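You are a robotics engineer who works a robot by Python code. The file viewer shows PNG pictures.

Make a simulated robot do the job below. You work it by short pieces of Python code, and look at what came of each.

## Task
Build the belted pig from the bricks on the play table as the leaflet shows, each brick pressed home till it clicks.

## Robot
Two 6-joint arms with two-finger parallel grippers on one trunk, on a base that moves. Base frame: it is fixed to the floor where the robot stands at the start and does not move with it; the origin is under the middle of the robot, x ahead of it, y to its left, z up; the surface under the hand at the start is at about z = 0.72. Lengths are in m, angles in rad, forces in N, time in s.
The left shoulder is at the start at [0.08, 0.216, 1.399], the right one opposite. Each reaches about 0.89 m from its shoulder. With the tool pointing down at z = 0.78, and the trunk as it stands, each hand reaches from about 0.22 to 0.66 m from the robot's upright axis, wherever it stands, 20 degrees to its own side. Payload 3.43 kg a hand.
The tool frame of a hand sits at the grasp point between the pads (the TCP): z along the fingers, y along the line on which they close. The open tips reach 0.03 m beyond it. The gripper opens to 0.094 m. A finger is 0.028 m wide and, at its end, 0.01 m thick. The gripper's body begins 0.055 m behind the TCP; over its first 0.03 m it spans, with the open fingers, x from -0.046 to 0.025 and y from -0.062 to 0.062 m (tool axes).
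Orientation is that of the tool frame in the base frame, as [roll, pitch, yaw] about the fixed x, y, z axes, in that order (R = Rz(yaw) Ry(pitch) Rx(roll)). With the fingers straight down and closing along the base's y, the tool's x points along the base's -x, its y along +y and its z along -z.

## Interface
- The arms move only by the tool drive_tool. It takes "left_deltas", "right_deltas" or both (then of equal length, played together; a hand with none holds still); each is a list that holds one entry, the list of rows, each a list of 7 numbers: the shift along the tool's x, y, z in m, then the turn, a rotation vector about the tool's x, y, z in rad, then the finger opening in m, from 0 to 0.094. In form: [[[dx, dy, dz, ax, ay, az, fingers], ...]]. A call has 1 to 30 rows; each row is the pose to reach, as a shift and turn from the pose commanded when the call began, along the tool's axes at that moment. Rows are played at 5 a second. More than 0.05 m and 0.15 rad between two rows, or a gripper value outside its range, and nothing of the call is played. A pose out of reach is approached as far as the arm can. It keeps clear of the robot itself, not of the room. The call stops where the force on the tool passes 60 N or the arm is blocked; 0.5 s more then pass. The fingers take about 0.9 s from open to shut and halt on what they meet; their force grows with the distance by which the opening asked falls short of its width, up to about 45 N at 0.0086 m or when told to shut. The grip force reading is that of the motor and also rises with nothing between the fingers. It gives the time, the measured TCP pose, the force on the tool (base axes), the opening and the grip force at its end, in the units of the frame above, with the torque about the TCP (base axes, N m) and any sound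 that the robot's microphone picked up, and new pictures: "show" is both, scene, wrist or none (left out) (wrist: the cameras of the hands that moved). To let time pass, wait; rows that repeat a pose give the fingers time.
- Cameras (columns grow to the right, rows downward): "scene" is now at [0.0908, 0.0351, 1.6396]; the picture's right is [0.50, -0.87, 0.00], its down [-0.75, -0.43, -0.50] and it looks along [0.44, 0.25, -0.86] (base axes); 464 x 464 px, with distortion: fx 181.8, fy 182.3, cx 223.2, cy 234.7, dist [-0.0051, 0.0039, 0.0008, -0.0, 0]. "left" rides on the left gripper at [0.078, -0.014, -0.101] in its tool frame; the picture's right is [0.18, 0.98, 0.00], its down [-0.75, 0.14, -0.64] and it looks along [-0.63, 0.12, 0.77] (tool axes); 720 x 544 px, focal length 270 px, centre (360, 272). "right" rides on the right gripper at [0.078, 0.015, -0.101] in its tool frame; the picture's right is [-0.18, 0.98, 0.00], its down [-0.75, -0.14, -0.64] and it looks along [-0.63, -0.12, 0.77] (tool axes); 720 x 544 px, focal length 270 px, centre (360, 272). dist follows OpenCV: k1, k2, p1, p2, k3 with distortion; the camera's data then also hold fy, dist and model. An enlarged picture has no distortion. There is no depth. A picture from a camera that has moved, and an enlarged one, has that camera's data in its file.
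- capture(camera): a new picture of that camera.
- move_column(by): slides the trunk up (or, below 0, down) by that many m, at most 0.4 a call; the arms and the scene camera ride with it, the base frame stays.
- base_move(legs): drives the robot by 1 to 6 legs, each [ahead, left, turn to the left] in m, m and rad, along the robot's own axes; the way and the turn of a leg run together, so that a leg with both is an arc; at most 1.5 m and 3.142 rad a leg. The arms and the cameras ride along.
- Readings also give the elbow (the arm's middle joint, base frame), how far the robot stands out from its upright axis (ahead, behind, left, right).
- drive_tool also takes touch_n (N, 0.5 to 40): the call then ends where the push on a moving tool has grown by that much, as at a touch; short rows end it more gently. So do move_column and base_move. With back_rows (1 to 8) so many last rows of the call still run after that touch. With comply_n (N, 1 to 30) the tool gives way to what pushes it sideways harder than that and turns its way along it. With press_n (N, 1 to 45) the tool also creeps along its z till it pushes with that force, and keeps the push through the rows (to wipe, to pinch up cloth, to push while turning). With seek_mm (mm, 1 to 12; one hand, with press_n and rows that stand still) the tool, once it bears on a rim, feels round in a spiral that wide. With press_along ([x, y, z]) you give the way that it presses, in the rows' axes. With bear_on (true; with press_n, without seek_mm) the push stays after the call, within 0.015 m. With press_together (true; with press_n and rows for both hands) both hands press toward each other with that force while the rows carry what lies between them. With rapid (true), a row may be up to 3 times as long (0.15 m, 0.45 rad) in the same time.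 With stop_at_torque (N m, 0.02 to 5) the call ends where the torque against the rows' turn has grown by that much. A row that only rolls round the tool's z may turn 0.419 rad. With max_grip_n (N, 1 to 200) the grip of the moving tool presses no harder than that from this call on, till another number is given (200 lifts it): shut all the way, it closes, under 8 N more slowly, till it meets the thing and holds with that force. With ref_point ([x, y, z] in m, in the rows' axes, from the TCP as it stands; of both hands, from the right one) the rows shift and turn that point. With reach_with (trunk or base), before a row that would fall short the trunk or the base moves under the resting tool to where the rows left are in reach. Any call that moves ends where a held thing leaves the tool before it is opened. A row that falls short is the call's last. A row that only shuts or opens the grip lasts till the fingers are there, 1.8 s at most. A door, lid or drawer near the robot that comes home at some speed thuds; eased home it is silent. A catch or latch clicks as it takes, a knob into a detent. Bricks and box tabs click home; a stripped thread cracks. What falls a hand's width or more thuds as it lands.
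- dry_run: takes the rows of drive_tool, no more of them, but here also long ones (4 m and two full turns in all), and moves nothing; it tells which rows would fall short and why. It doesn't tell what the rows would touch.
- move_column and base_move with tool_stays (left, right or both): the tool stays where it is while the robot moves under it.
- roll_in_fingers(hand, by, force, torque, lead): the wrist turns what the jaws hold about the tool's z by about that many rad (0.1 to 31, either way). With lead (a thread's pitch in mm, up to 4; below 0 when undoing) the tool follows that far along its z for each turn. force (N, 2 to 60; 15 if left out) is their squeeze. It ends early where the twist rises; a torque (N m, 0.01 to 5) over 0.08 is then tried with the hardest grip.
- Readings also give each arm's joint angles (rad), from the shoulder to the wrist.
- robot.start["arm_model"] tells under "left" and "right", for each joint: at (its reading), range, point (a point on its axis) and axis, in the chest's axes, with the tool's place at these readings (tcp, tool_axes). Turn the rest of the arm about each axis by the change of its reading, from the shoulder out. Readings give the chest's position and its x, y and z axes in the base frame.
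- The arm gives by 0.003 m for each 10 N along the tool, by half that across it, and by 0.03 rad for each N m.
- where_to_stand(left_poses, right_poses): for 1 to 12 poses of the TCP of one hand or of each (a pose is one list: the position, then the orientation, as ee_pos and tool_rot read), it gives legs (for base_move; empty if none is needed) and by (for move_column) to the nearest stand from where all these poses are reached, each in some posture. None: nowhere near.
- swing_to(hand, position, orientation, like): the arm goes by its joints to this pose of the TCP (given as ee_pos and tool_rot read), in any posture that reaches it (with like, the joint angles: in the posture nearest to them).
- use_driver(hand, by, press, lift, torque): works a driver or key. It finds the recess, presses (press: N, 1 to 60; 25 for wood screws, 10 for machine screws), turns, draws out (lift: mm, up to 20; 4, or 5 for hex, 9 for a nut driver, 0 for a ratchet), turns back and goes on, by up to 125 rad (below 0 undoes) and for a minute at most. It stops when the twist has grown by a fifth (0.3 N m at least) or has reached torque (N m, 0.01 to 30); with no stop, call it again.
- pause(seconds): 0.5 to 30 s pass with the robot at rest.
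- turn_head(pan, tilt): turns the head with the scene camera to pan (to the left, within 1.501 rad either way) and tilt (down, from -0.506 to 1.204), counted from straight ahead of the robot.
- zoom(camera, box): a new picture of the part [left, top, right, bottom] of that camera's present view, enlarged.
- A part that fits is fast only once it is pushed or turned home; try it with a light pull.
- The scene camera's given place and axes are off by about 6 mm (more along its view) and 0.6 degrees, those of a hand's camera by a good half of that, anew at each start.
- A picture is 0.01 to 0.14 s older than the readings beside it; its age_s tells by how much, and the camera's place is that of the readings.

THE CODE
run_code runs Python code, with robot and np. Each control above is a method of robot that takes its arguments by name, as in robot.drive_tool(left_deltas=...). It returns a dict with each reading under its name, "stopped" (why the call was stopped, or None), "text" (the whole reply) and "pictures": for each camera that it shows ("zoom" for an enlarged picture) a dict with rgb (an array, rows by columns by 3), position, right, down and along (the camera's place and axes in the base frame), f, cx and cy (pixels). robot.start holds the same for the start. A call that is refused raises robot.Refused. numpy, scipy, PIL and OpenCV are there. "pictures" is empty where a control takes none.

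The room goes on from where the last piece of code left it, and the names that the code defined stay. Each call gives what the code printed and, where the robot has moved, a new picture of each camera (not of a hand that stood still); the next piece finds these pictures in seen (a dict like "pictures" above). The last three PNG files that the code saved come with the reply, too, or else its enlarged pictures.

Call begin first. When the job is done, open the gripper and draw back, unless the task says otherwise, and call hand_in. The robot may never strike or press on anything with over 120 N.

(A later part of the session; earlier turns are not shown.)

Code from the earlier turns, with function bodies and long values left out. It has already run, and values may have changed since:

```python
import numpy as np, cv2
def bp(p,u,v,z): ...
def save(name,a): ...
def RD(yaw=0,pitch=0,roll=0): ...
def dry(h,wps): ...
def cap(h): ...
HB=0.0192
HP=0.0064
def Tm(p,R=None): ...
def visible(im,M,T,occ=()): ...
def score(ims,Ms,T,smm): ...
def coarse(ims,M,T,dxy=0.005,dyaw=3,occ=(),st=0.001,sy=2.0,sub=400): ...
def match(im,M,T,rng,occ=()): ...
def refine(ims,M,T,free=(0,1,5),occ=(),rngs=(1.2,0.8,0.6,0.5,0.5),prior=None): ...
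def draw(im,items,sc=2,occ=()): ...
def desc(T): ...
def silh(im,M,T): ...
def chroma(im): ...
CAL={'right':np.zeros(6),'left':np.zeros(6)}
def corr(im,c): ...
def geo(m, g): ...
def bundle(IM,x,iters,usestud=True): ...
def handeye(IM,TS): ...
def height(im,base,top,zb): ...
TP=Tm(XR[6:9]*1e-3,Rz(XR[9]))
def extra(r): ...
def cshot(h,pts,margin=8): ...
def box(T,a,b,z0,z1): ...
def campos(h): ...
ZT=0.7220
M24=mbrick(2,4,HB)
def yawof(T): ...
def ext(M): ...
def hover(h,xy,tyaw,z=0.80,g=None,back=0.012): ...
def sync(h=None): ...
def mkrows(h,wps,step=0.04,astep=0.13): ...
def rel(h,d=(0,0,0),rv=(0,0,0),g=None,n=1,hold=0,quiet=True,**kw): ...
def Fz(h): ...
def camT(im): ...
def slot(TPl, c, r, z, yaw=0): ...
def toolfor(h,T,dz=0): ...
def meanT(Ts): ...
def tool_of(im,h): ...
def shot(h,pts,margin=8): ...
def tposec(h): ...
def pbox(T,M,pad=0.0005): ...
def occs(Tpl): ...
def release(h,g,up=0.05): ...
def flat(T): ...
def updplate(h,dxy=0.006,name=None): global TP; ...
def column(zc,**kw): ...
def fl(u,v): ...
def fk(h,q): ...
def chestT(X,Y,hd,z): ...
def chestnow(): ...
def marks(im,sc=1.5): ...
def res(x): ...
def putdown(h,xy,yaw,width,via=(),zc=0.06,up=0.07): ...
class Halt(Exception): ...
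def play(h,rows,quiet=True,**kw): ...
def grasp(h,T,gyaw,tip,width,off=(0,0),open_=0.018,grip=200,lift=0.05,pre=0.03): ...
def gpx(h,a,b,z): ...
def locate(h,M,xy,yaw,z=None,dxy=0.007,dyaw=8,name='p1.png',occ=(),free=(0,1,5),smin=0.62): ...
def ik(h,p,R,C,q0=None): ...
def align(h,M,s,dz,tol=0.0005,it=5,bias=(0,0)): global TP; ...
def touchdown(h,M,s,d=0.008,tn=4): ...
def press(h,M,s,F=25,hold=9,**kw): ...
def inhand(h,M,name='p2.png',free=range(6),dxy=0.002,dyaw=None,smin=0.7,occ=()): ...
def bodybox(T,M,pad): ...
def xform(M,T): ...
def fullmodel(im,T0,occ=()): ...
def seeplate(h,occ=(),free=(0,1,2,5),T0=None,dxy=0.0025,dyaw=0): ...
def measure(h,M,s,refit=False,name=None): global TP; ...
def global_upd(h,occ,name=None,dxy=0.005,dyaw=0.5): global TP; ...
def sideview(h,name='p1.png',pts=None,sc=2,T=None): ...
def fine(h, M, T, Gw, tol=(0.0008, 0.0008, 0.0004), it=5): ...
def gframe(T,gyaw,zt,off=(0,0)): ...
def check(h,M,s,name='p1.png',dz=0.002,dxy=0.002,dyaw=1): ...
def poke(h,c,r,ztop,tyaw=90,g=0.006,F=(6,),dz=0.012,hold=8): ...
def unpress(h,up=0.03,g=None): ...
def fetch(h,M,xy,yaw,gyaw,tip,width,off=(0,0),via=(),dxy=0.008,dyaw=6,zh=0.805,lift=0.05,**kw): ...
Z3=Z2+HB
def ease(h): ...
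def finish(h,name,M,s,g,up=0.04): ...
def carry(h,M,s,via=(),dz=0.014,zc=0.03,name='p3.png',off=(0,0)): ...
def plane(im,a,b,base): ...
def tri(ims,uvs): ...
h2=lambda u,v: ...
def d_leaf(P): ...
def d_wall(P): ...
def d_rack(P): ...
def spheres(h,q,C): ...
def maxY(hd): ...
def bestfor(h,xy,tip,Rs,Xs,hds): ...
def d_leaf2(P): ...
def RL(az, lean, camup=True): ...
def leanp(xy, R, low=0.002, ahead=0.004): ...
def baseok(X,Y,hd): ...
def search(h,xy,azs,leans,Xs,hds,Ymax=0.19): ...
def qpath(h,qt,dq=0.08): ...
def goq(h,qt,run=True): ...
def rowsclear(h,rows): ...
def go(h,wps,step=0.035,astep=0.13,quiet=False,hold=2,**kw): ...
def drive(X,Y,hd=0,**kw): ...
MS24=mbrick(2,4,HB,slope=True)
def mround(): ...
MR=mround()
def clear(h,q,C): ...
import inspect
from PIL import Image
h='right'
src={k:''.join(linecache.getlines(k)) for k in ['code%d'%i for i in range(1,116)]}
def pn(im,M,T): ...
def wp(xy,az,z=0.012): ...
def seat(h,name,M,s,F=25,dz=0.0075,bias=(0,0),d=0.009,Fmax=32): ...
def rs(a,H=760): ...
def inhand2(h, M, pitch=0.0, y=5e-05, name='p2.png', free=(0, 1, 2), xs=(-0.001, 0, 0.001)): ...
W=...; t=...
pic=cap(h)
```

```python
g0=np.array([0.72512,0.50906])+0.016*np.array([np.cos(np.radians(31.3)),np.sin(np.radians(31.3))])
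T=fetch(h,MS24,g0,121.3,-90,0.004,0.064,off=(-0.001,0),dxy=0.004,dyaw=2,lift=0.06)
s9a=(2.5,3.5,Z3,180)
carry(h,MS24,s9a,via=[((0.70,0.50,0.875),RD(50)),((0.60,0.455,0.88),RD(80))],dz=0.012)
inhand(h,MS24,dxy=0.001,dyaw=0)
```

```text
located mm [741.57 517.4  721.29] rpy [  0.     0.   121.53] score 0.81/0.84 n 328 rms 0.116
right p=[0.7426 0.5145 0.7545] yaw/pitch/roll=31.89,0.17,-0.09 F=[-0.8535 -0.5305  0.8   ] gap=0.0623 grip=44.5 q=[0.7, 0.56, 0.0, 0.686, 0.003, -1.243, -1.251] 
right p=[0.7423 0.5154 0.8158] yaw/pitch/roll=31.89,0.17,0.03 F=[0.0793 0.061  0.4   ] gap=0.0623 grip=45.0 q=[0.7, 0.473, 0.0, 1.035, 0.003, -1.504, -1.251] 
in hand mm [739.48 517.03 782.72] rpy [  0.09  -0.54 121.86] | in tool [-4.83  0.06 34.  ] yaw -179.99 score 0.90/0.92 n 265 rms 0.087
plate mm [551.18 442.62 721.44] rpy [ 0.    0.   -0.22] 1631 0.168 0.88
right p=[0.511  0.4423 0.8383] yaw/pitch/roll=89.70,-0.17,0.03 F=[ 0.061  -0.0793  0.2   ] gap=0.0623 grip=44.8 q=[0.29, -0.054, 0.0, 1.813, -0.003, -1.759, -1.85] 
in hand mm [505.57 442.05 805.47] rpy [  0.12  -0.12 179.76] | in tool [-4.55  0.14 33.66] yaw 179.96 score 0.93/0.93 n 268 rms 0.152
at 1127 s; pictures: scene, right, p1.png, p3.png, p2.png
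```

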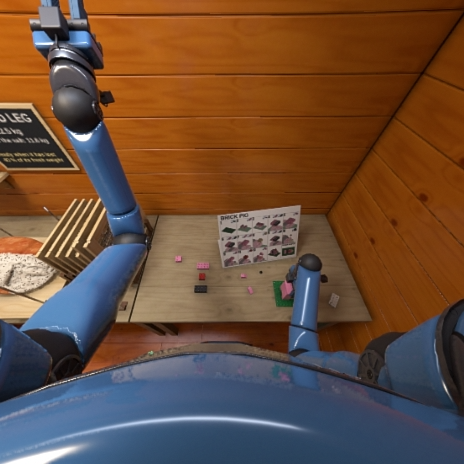

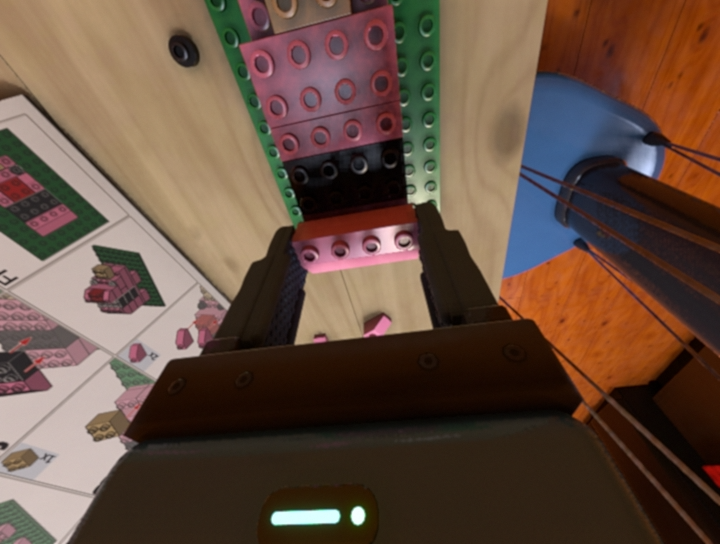

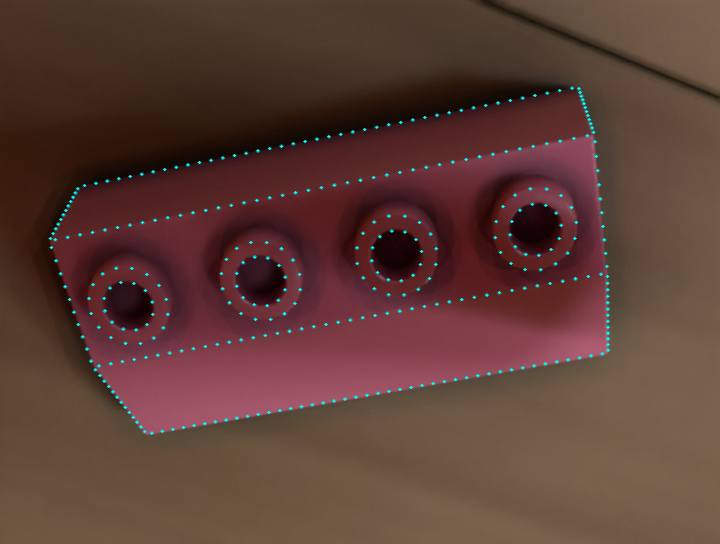

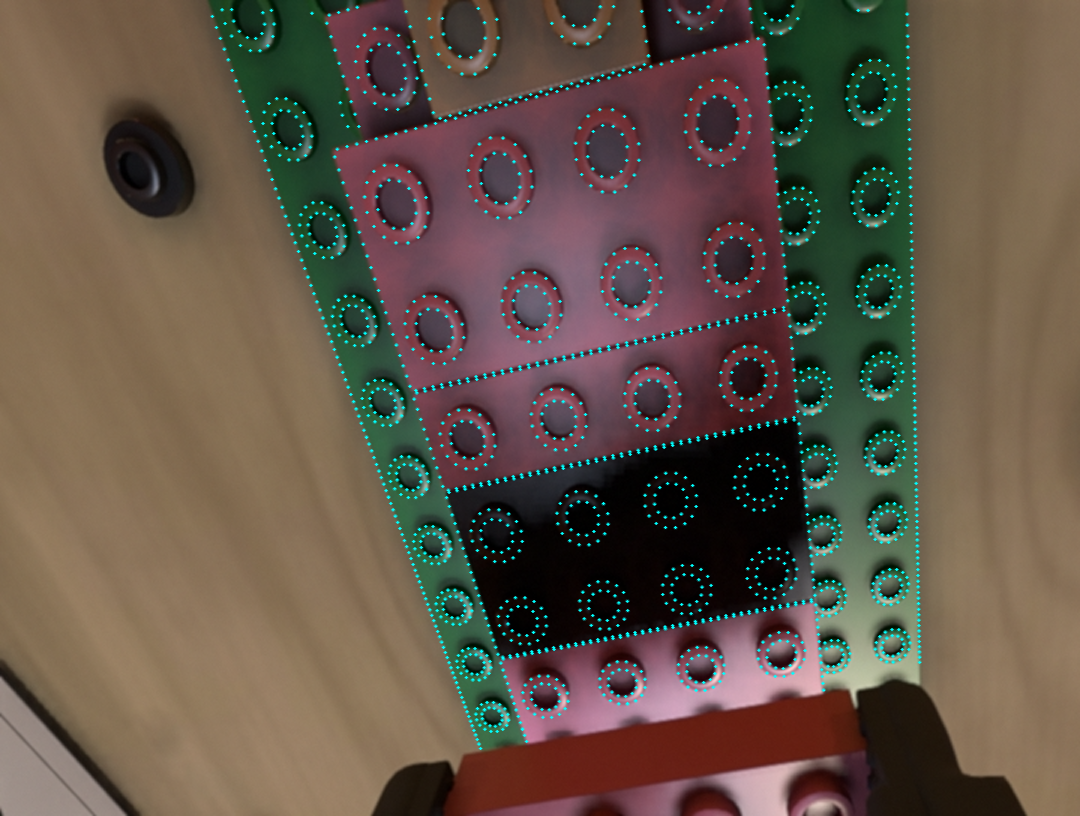

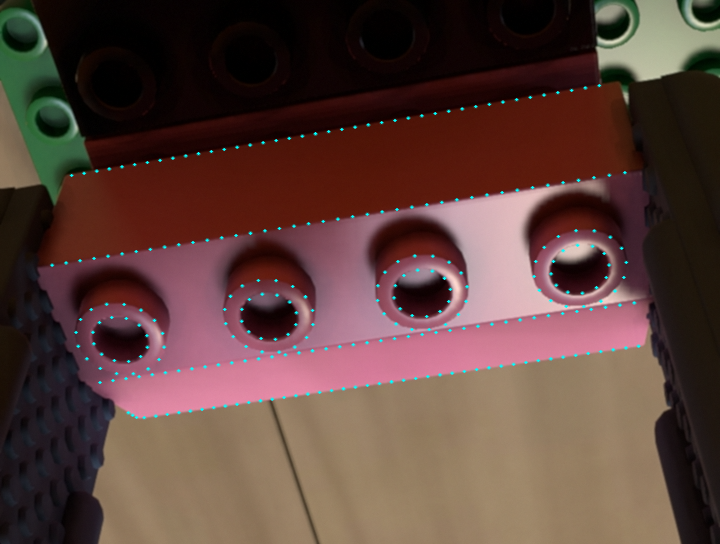

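```python
seat(h,'9a',MS24,s9a,F=26)
finish(h,'9a',MS24,s9a,0.08)
```

```text
off mm [-2.1   0.89 12.79] rpy [ 0.12 -0.12 -0.  ] n 1242 0.166 plate [551.5 442.7 722.3] -0.24
  off mm [0.35 0.22 7.44] rpy [ 0.25 -0.05 -0.03] n 1192 0.170 plate [550.7 442.4 721.4] -0.29
right p=[0.5066 0.4428 0.8294] yaw/pitch/roll=89.70,-0.17,-0.09 F=[ 0.1098 -0.7987  1.1   ] gap=0.0623 grip=44.8 q=[0.281, -0.054, 0.0, 1.785, -0.003, -1.73, -1.841] stopped in row 9 (right hand): the force on the tool changed by as much as was asked; the commanded pose now lies on the row's line, as far along as the tool got
touch mm [0.16 0.05 3.9 ] rpy [ 0.05 -0.05  0.06]
right p=[0.5078 0.4442 0.8271] yaw/pitch/roll=89.70,0.06,-0.15 F=[ 1.0245 -1.9876 26.5   ] gap=0.0623 grip=45.0 q=[0.284, -0.051, 0.0, 1.766, 0.002, -1.716, -1.845] heard: click
in hand mm [502.7  442.18 792.11] rpy [ -0.09  -0.29 179.62] | in tool [-4.59  0.12 33.7 ] yaw 179.98 score 0.91/0.92 n 267 rms 0.152
pressed mm [0.21 0.02 0.52] rpy [-0.09 -0.29  0.05]
right p=[0.5077 0.4436 0.8272] yaw/pitch/roll=89.70,0.06,-0.09 F=[1.3169 0.2562 3.1   ] gap=0.0623 grip=45.1 q=[0.283, -0.056, 0.0, 1.777, 0.0, -1.717, -1.843] 
right p=[0.5067 0.4433 0.8243] yaw/pitch/roll=89.64,-0.57,-0.15 F=[ 0.6402 -0.0121  0.8   ] gap=0.0803 grip=0.1 q=[0.278, -0.059, 0.0, 1.775, -0.009, -1.712, -1.838] 
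right p=[0.5061 0.4429 0.8644] yaw/pitch/roll=89.64,-0.63,-0.26 F=[-0.439  -0.0854 -0.3   ] gap=0.0803 grip=0.1 q=[0.278, -0.052, 0.0, 1.895, -0.009, -1.838, -1.84] 
plate mm [550.38 441.08 721.51] rpy [ 0.    0.   -0.31] 1621 0.182 0.89
CHECK mm [ 0.47 -0.1  -0.12] rpy [ 0.01 -0.08  0.06] score 0.94 n 345 | plate mm [550.36 441.05 721.49] rpy [ 0.    0.   -0.32]
at 1137 s; pictures: scene, right, p3.png
```

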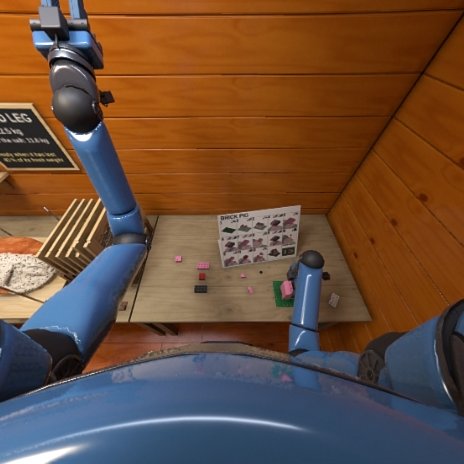

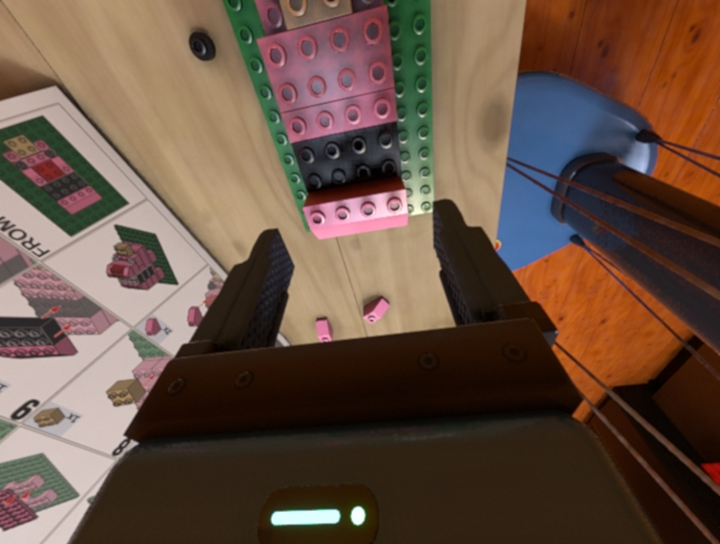

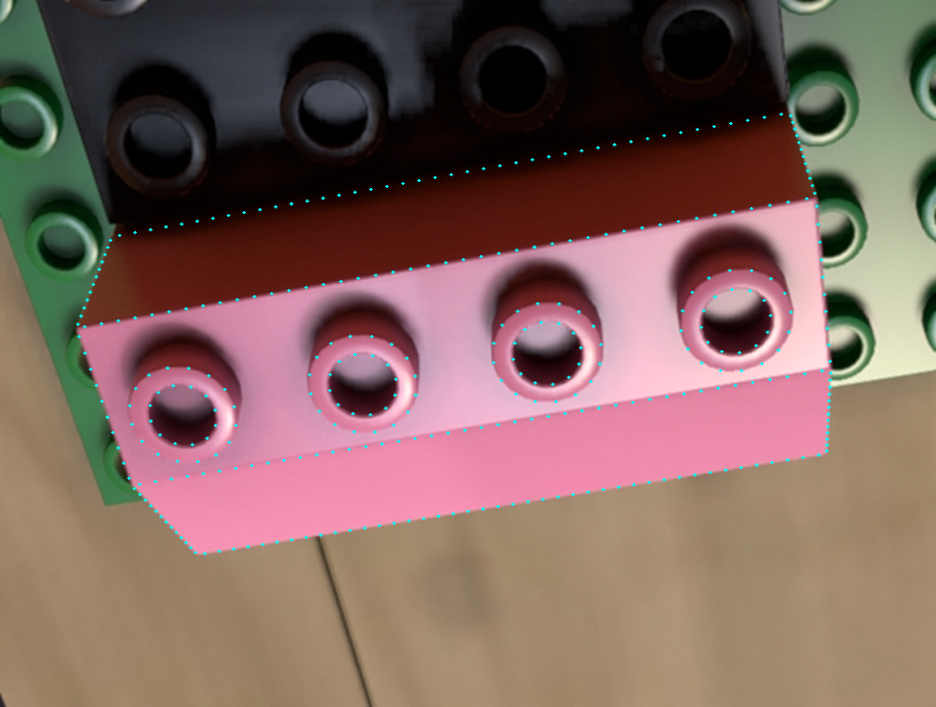

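```python
T=fetch(h,M24,(0.087,0.459),-90,90,0.005,0.064,off=(0.001,0),via=[((0.42,0.46,0.875),RD(60)),((0.28,0.46,0.84),RD(20))],lift=0.06)
s9b=(4.5,3.5,Z3,0)
carry(h,M24,s9b,via=[((0.28,0.46,0.86),RD(30)),((0.42,0.46,0.885),RD(70))],dz=0.016,off=(0.003,0))
inhand(h,M24,dxy=0.001,dyaw=0)
```

```text
located mm [ 84.33 458.61 721.35] rpy [  0.     0.   -89.58] score 0.83/0.90 n 389 rms 0.110
right p=[0.0847 0.4557 0.7587] yaw/pitch/roll=0.61,-0.29,0.09 F=[-0.5305  0.8535 -0.2   ] gap=0.0625 grip=45.0 q=[-0.77, 0.374, 0.0, 1.0, 0.005, -1.377, 0.761] 
right p=[0.0852 0.4542 0.8148] yaw/pitch/roll=0.61,-0.29,0.09 F=[-0.1829  0.2378  0.5   ] gap=0.0625 grip=45.1 q=[-0.771, 0.332, 0.0, 1.251, 0.005, -1.585, 0.764] 
in hand mm [ 84.71 457.64 780.26] rpy [  0.3   -0.9  -89.53] | in tool [-2.72 -0.19 35.69] yaw 0.14 score 0.91/0.90 n 334 rms 0.131
plate mm [551.08 443.57 722.01] rpy [ 0.    0.   -0.33] 1746 0.202 0.87
right p=[0.5407 0.4431 0.8423] yaw/pitch/roll=89.64,0.74,0.32 F=[ 0.1829 -0.2378 -0.2   ] gap=0.0625 grip=45.2 q=[0.384, -0.021, 0.0, 1.791, 0.009, -1.778, -1.941] 
in hand mm [540.3  442.09 808.92] rpy [-0.21  0.22 -0.23] | in tool [-2.27  0.09 34.92] yaw -0.17 score 0.96/0.95 n 311 rms 0.134
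at 1153 s; pictures: scene, right, p1.png, p3.png, p2.png
```

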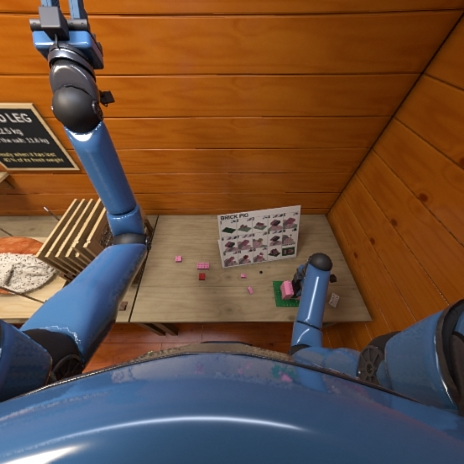

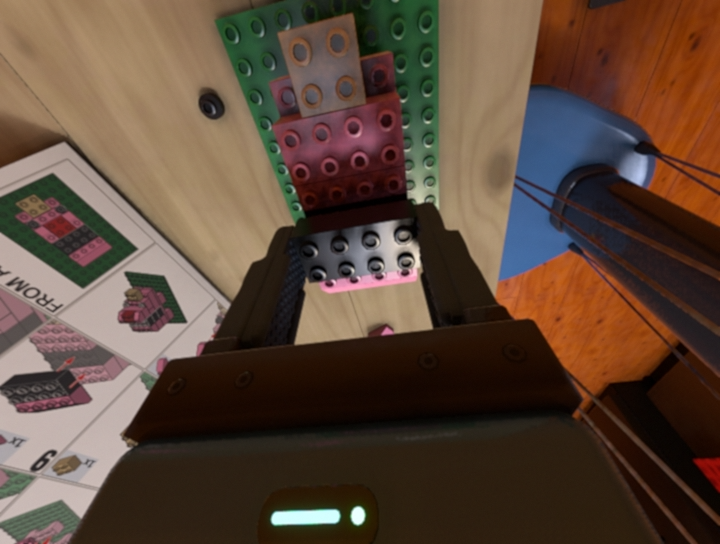

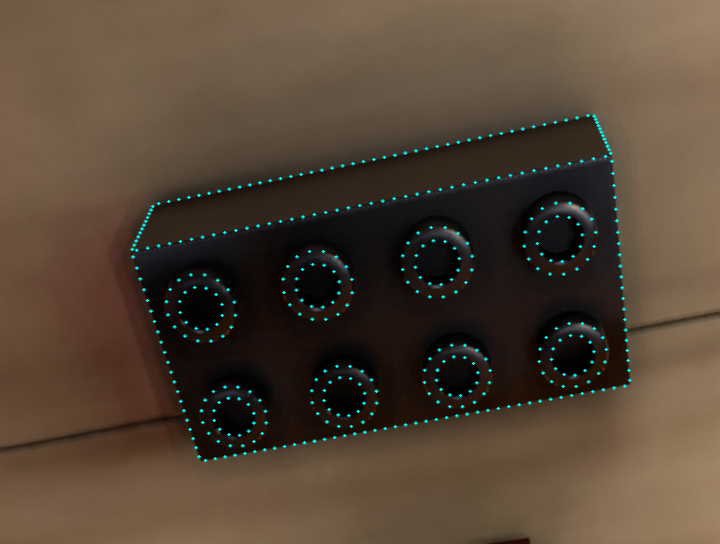

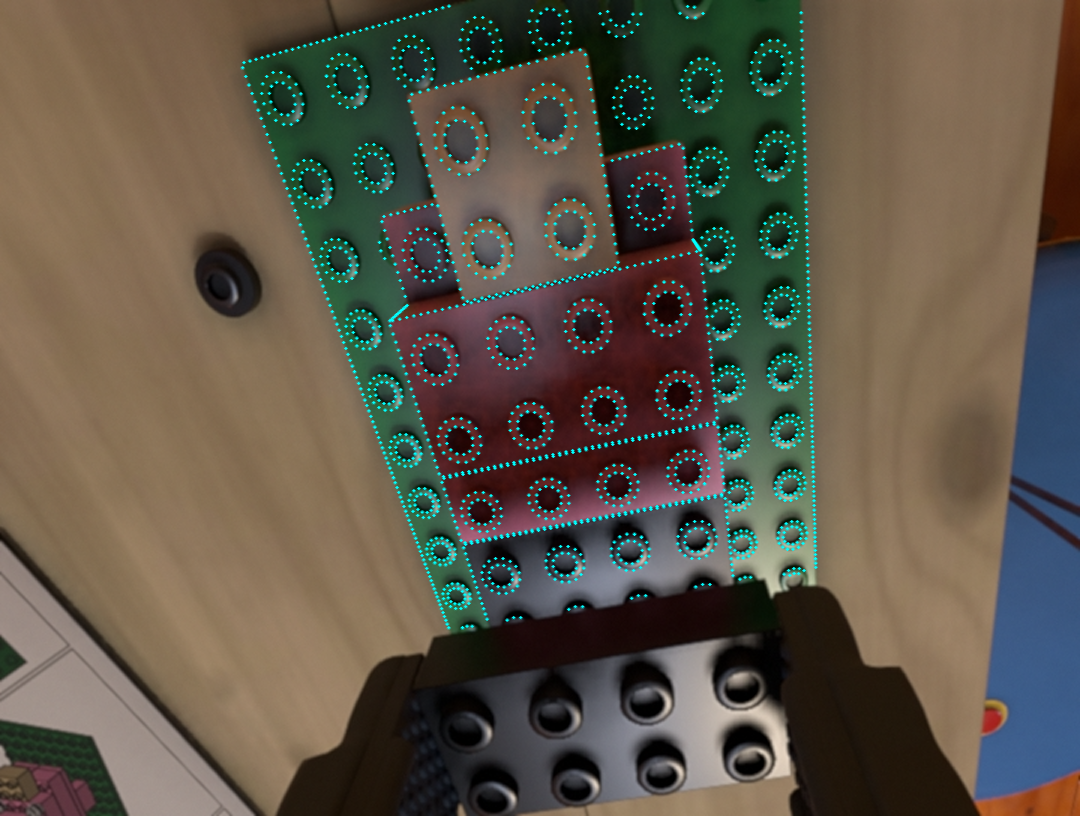

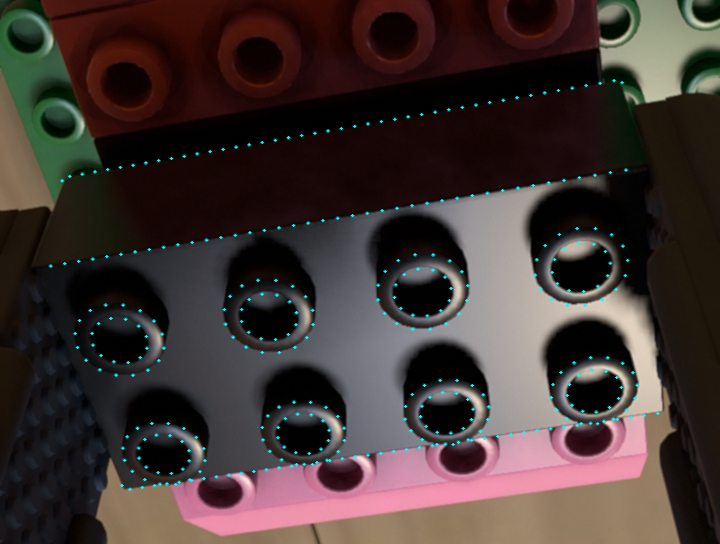

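```python
seat(h,'9b',M24,s9b,F=28,bias=(0.0002,0),Fmax=34)
finish(h,'9b',M24,s9b,0.08)
```

```text
off mm [ 3.71 -0.3  15.6 ] rpy [-0.21  0.22  0.07] n 1498 0.224 plate [552.6 442.3 722.9] -0.3
  off mm [0.87 0.87 8.54] rpy [-0.29  0.29  0.1 ] n 1425 0.223 plate [551.2 442.1 722.1] -0.32
  off mm [0.09 0.4  7.73] rpy [-0.3  -0.25  0.09] n 1405 0.224 plate [550.2 442.9 722.2] -0.33
right p=[0.5382 0.4424 0.8309] yaw/pitch/roll=89.47,0.29,0.32 F=[ 1.1036 -0.2865  0.2   ] gap=0.0625 grip=45.3 q=[0.368, -0.028, 0.0, 1.759, 0.002, -1.737, -1.927] stopped in row 9 (right hand): the force on the tool changed by as much as was asked; the commanded pose now lies on the row's line, as far along as the tool got
touch mm [0.29 0.04 3.48] rpy [-0.3  -0.23  0.06]
right p=[0.5376 0.4424 0.8278] yaw/pitch/roll=89.59,0.00,0.09 F=[-0.7495 -4.1095 26.5   ] gap=0.0625 grip=44.7 q=[0.368, -0.023, 0.0, 1.738, 0.0, -1.721, -1.927] heard: click
in hand mm [533.08 443.62 792.18] rpy [ 0.04  2.32 -0.36] | in tool [-3.48  0.06 34.84] yaw -0.11 score 0.91/0.92 n 295 rms 0.146
pressed mm [-0.97  0.08  0.25] rpy [ 0.04  2.32 -0.02]
right p=[0.5379 0.4429 0.8279] yaw/pitch/roll=89.59,0.00,0.21 F=[-1.1034 -1.3537  0.9   ] gap=0.0625 grip=44.9 q=[0.367, -0.028, 0.0, 1.749, 0.0, -1.724, -1.925] 
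right p=[0.5362 0.4427 0.8268] yaw/pitch/roll=89.59,0.00,0.21 F=[0.5792 0.0671 0.1   ] gap=0.0803 grip=0.1 q=[0.367, -0.028, 0.0, 1.749, 0.0, -1.724, -1.925] 
right p=[0.5372 0.4433 0.8665] yaw/pitch/roll=89.59,0.00,0.09 F=[-0.6646  0.3719  0.4   ] gap=0.0803 grip=0.0 q=[0.367, -0.021, 0.0, 1.864, 0.0, -1.847, -1.925] 
plate mm [552.23 442.71 721.21] rpy [ 0.    0.   -0.25] 2008 0.226 0.88
CHECK mm [-1.13  0.17  0.02] rpy [ 0.01  2.55 -0.09] score 0.96 n 345 | plate mm [552.25 442.73 721.31] rpy [ 0.    0.   -0.25]
at 1164 s; pictures: scene, right, p3.png
```

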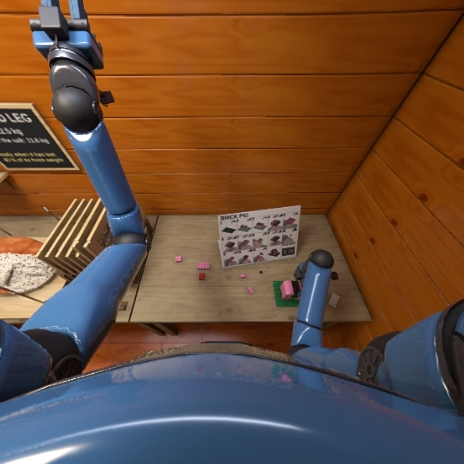

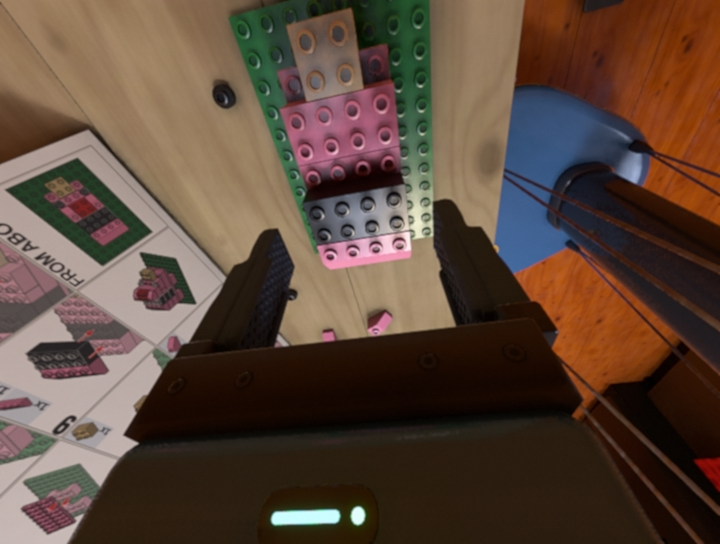

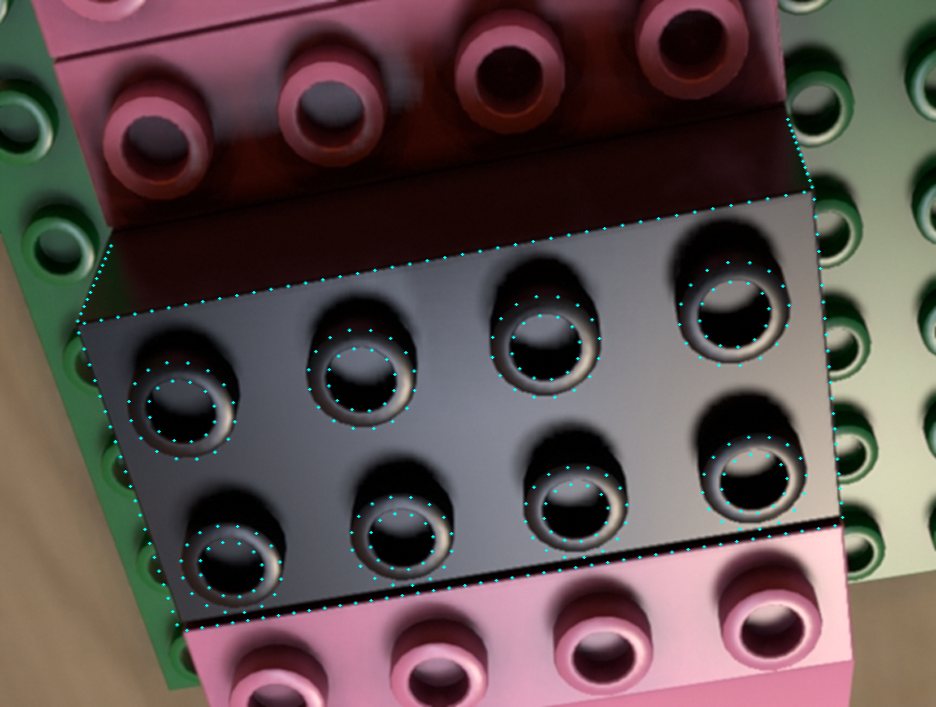

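```python
go(h,[((0.53,0.41,0.875),RD(45),0.094),((0.52,0.375,0.87),RD(0,3))])
for pt_,zz in ((12,0.815),(8,0.815),(4,0.81)):
    W=[((0.515,0.37,zz),RD(0,pt_))]
    t=dry(h,W); print(pt_,t[:150])
    if 'every row' in t:
        go(h,W)
        sideview(h,'p1.png',pts=box(TP@Tm([-0.03,-0.03,0]),.04,.004,0.03,0.10)); break
```

```text
right p=[0.5208 0.3762 0.868 ] yaw/pitch/roll=0.38,2.86,0.09 F=[ 0.3353  0.3842 -0.2   ] gap=0.094 grip=0.0 q=[0.412, -0.237, 0.0, 2.082, 0.024, -1.799, -0.407] 
12 every row is in reach
right p=[0.5145 0.3691 0.8142] yaw/pitch/roll=0.09,11.97,0.38 F=[-0.3292 -0.8841  0.1   ] gap=0.094 grip=0.1 q=[0.457, -0.349, 0.0, 1.984, 0.096, -1.45, -0.456]
at 1169 s; pictures: scene, right, p1.png
```

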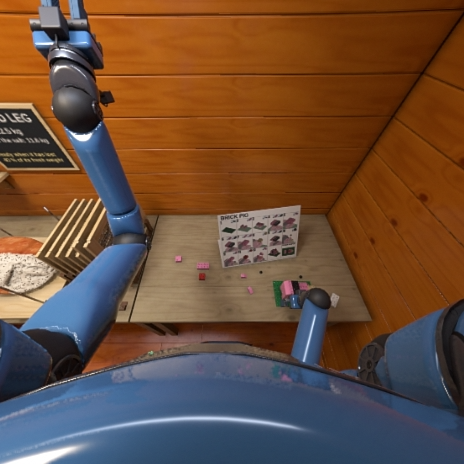

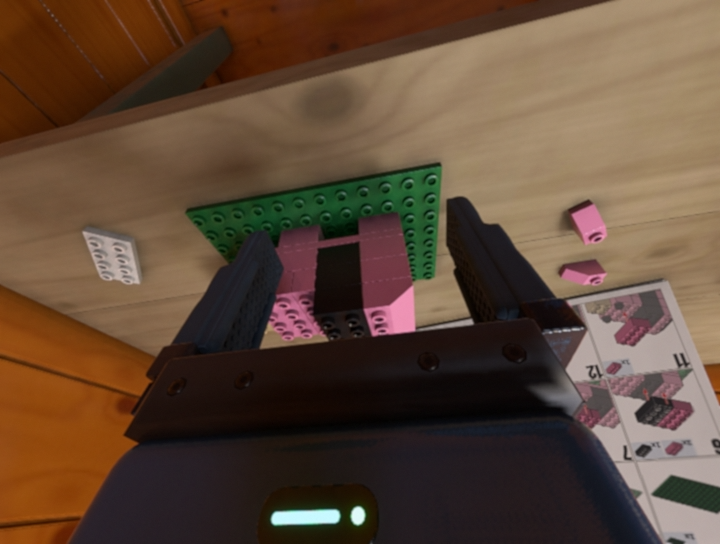

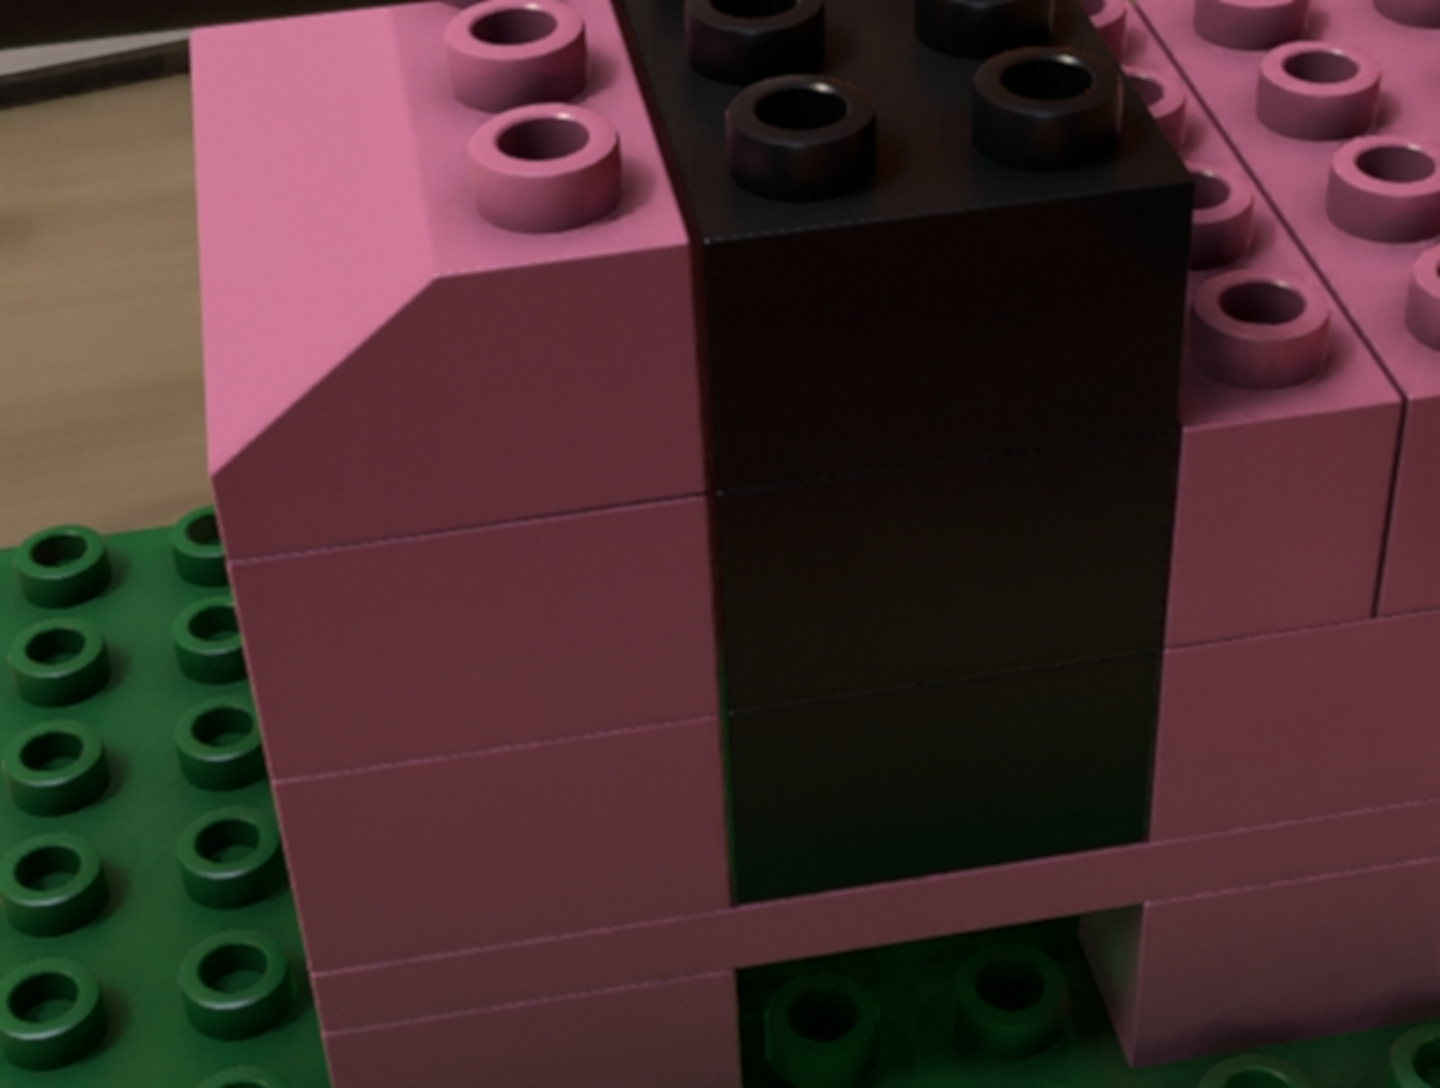

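```python
go(h,[((0.52,0.375,0.87),RD(0,3),0.006),((0.515,0.41,0.88),RD(45))],quiet=True)
r=poke(h,2.75,3.5,Z3+HB+0.0044,F=(6,))
r=rel(h,hold=12,press_n=30,quiet=False)
ease(h); rel(h,(0,0,0.01),n=2); rel(h,(0,0,0.015),n=2,hold=4,g=0.094)
go(h,[((0.52,0.41,0.875),RD(45),0.094),((0.52,0.375,0.87),RD(0,3))],quiet=True)
go(h,[((0.515,0.37,0.815),RD(0,12))])
sideview(h,'p1.png',pts=box(TP@Tm([-0.03,-0.03,0]),.04,.004,0.03,0.10))
```

```text
right p=[0.5085 0.4421 0.8463] yaw/pitch/roll=89.53,0.00,-0.15 F=[-0.6219  0.1524  0.1   ] gap=0.0053 grip=0.0 q=[0.29, -0.052, 0.0, 1.834, 0.002, -1.78, -1.847] 
right p=[0.5091 0.4421 0.8441] yaw/pitch/roll=90.05,-0.11,-0.09 F=[ 0.1343 -1.1584  8.7   ] gap=0.0054 grip=0.0 q=[0.288, -0.052, 0.0, 1.826, 0.0, -1.773, -1.854] 
   tip over target top: -1.1 mm
right p=[0.5091 0.4421 0.8438] yaw/pitch/roll=89.93,-0.46,-0.15 F=[-0.1765 -3.5424 30.1   ] gap=0.0054 grip=0.0 q=[0.286, -0.049, 0.0, 1.817, -0.003, -1.768, -1.854] 
right p=[0.5092 0.4423 0.844 ] yaw/pitch/roll=90.05,0.06,-0.09 F=[0.0731 0.5609 1.5   ] gap=0.0054 grip=0.3 q=[0.288, -0.052, 0.0, 1.827, 0.0, -1.773, -1.855] 
right p=[0.5127 0.3712 0.8161] yaw/pitch/roll=-0.02,11.75,-0.03 F=[-0.317  -0.2439  0.    ] gap=0.0939 grip=0.1 q=[0.445, -0.347, 0.0, 1.988, 0.087, -1.454, -0.442]
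at 1191 s; pictures: scene, p1.png
```

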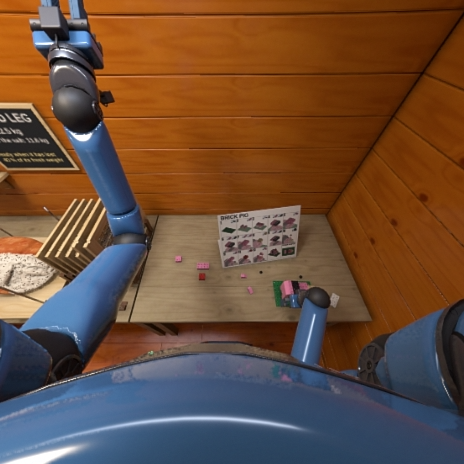

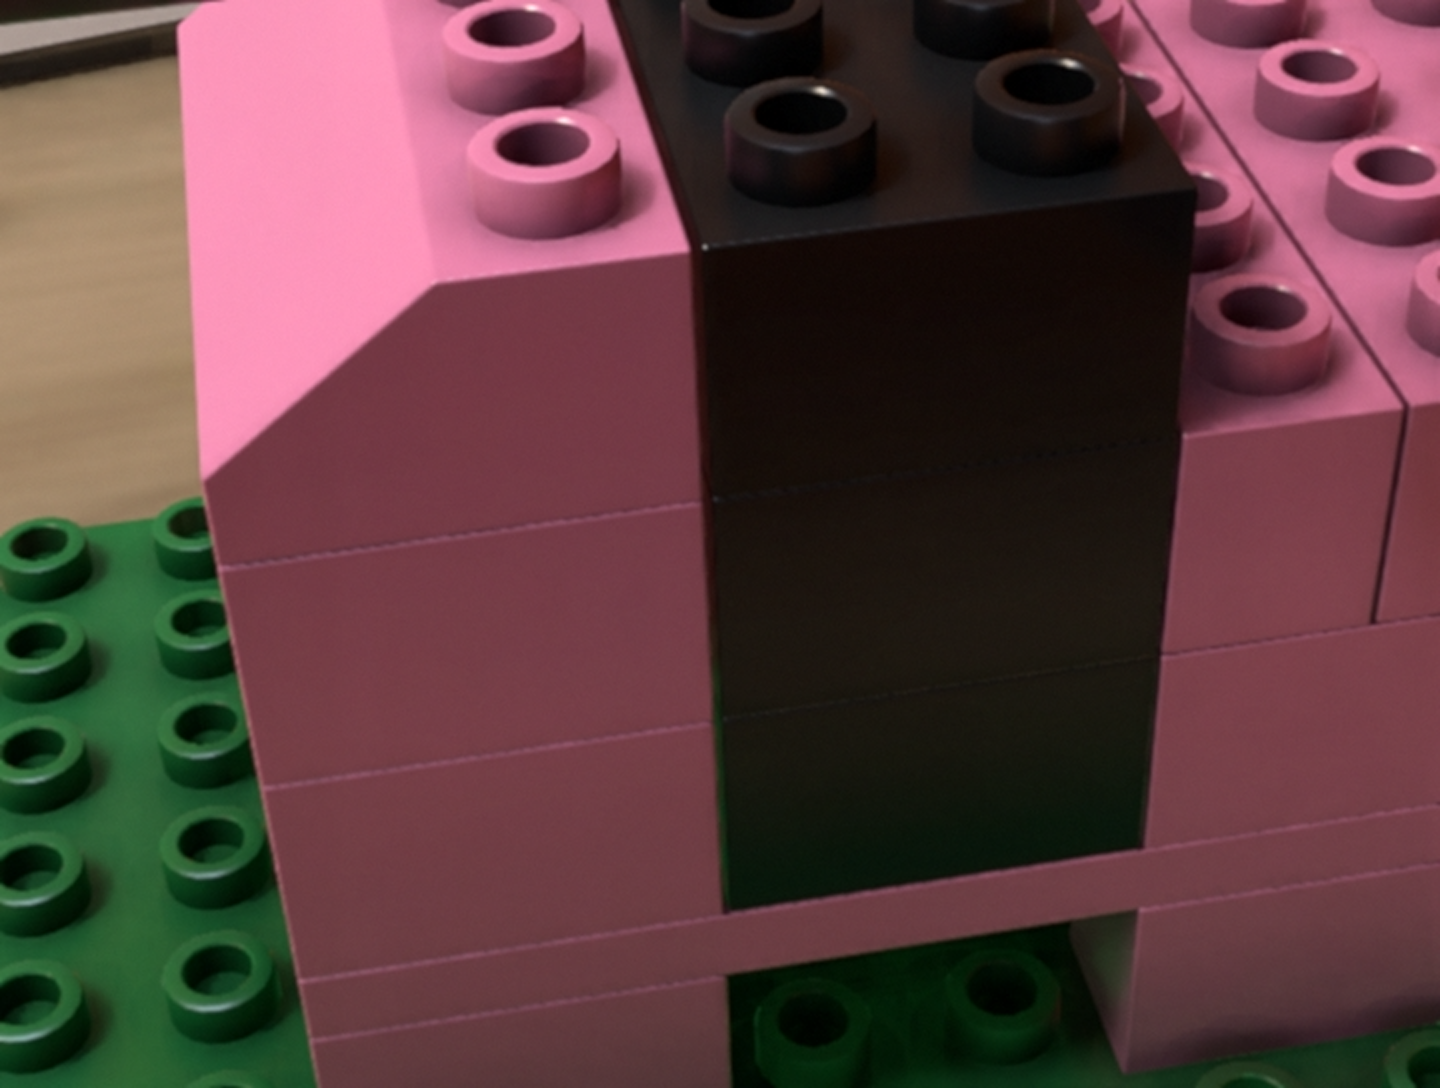

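```python
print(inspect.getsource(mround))
for k,v in src.items():
    if 'MR' in v and 'mround(' not in v: print(k); print(v[:1200]); print('-----')
go(h,[((0.52,0.375,0.875),RD(0,3),0.04),((0.56,0.45,0.885),RD(45)),((0.595,0.54,0.86),RD(90)),((0.595,0.545,0.80),RD(90),0.04)])
global_upd(h,[],name='p2.png',dxy=0.004)
TE,im=locate(h,MR,(0.60,0.545),0,dxy=0.008,dyaw=0,free=(0,1),smin=0.5)
```

```text
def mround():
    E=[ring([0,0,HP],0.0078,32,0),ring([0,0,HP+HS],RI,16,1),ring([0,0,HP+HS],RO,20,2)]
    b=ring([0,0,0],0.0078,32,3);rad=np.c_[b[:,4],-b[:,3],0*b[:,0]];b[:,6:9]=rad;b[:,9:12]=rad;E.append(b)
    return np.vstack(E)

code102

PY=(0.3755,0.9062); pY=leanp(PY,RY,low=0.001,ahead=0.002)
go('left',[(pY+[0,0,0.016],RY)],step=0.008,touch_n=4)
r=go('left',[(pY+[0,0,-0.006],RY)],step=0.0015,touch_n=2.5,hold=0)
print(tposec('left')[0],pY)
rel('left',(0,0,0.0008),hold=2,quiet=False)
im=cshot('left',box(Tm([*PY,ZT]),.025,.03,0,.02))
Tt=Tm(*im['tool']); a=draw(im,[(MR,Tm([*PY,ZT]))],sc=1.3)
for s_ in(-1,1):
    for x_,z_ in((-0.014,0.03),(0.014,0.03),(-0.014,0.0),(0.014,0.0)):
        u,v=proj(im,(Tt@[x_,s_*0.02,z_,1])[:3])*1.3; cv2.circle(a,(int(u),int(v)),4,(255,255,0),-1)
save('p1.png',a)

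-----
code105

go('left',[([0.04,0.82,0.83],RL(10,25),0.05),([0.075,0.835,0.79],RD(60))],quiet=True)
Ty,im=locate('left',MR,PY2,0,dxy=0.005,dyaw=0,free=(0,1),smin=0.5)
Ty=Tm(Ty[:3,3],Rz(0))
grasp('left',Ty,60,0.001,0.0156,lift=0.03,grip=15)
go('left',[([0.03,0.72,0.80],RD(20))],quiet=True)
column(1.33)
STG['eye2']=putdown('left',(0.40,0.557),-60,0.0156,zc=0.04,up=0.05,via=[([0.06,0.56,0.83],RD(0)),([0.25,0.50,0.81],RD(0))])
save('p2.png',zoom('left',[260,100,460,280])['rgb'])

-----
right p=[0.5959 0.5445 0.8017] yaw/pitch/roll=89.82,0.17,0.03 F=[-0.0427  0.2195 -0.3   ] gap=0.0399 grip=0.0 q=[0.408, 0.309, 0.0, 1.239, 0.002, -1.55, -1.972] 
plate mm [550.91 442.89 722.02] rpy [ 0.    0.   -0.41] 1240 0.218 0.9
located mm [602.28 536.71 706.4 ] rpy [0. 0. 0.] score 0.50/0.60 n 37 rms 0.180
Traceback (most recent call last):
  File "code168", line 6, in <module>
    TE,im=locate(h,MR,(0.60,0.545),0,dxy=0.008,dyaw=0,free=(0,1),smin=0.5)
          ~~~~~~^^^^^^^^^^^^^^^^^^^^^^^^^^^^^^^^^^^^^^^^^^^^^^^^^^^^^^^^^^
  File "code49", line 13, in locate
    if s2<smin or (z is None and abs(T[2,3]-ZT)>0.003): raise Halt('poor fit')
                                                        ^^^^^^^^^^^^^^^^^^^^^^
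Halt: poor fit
at 1195 s; pictures: scene, right, p2.png, p1.png
```

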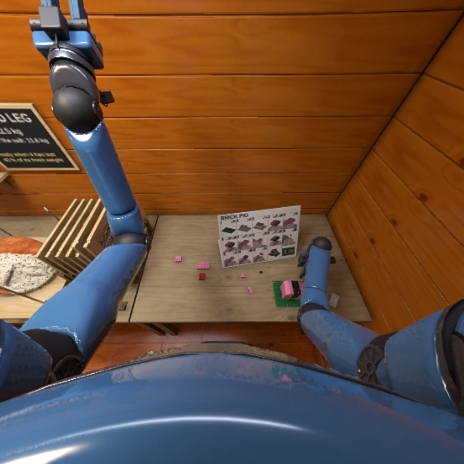

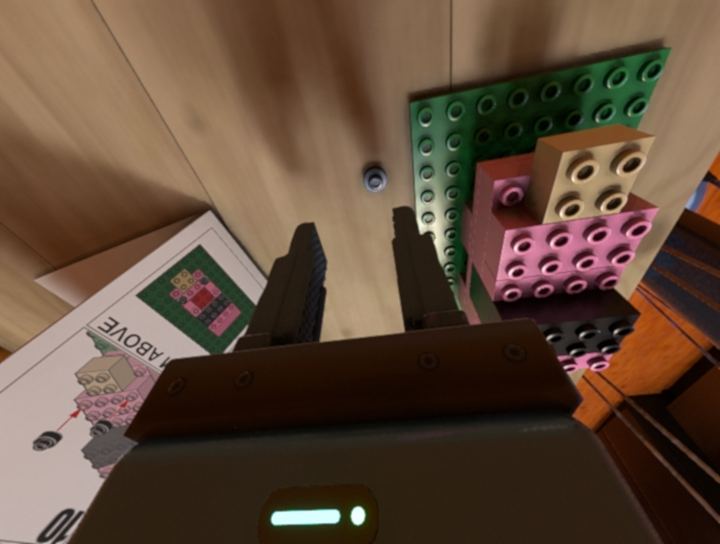

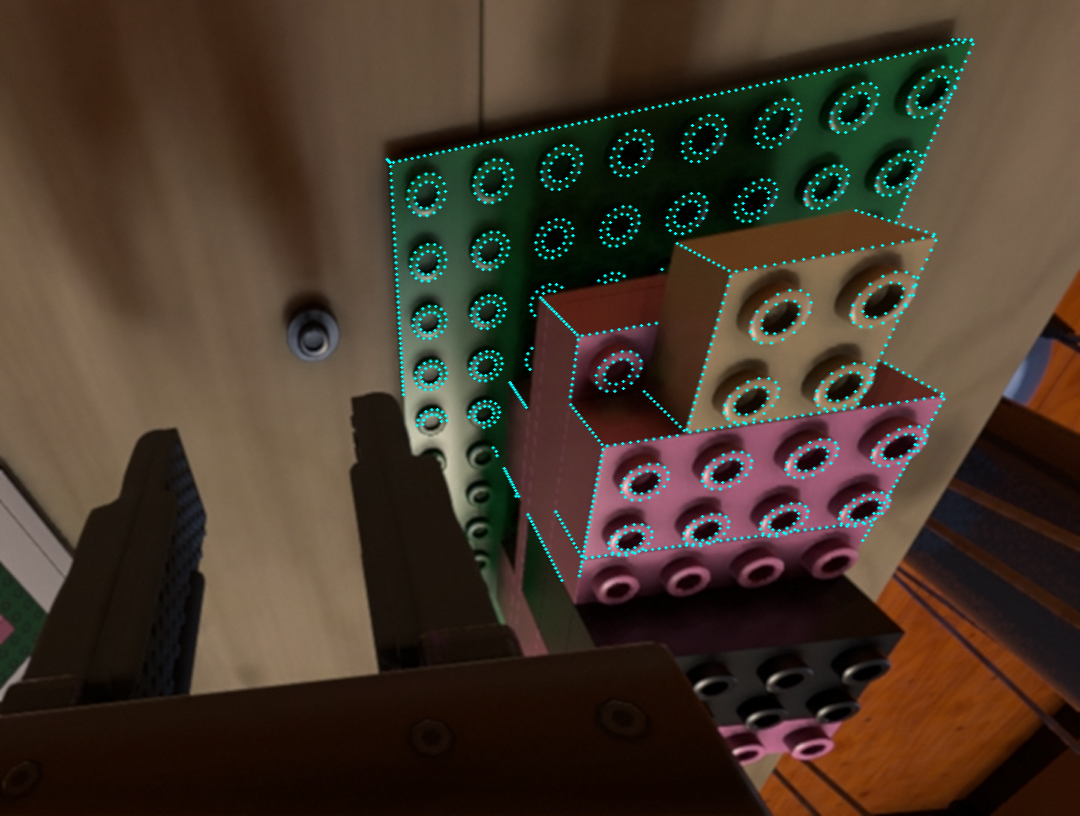

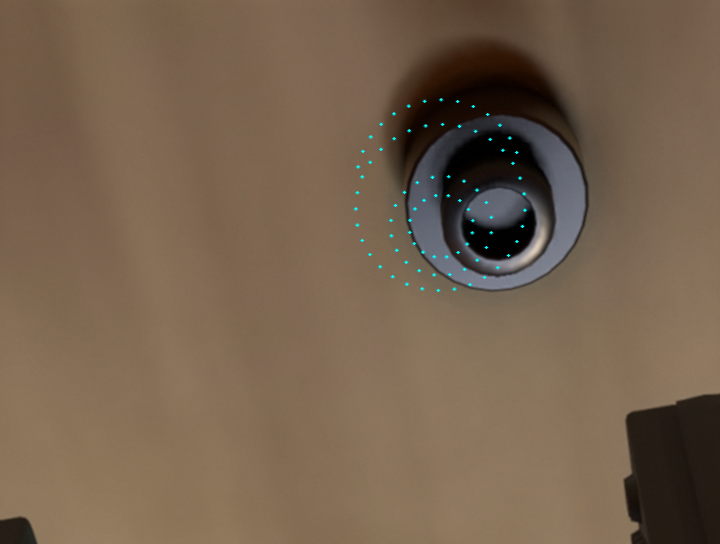

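```python
def eyefit(h,P,dxy=0.002,free=(0,1),name='p1.png',sc=1.0):
    T=Tm(P); im=cshot(h,box(T,0.010+dxy,0.010+dxy,0,0.011),margin=4)
    T,s=coarse([im],MR,T,dxy=dxy,dyaw=0,st=0.0005,sub=200)
    T,inf=refine([im],MR,T,free=free,rngs=(0.8,0.6,0.5,0.4,0.4))
    s=score([im],[MR[visible(im,MR,T)]],T,0.4); G=np.linalg.inv(Tm(*im['tool']))@T
    print('eye',desc(T),'in tool',np.round(G[:3,3]*1e3,2),'score %.2f n %d rms %.3f'%(s,inf['n'],inf['rms']))
    if name: save(name,draw(im,[(MR,T)],sc=sc))
    return T,G,im
c0=cap(h); c0=corr(c0,CAL[h]) if False else c0
P=bp(c0,375,179,ZT+HP); print(P)
Tp,im,inf=seeplate(h); print(desc(Tp))
TE,G,im=eyefit(h,[P[0],P[1],Tp[2,3]],dxy=0.004)
eyefit(h,TE[:3,3],dxy=0.0005,free=(0,1,2),name='p2.png')
```

```text
[0.6065 0.5329 0.7284]
mm [550.9  442.86 722.  ] rpy [ 0.   0.  -0.4]
eye mm [610.45 531.19 722.  ] rpy [0. 0. 0.] in tool [14.31 13.6  79.38] score 0.92 n 54 rms 0.165
eye mm [609.53 531.3  719.2 ] rpy [0. 0. 0.] in tool [13.4  13.49 82.19] score 0.92 n 53 rms 0.186
at 1195 s; pictures: p1.png, p2.png
```

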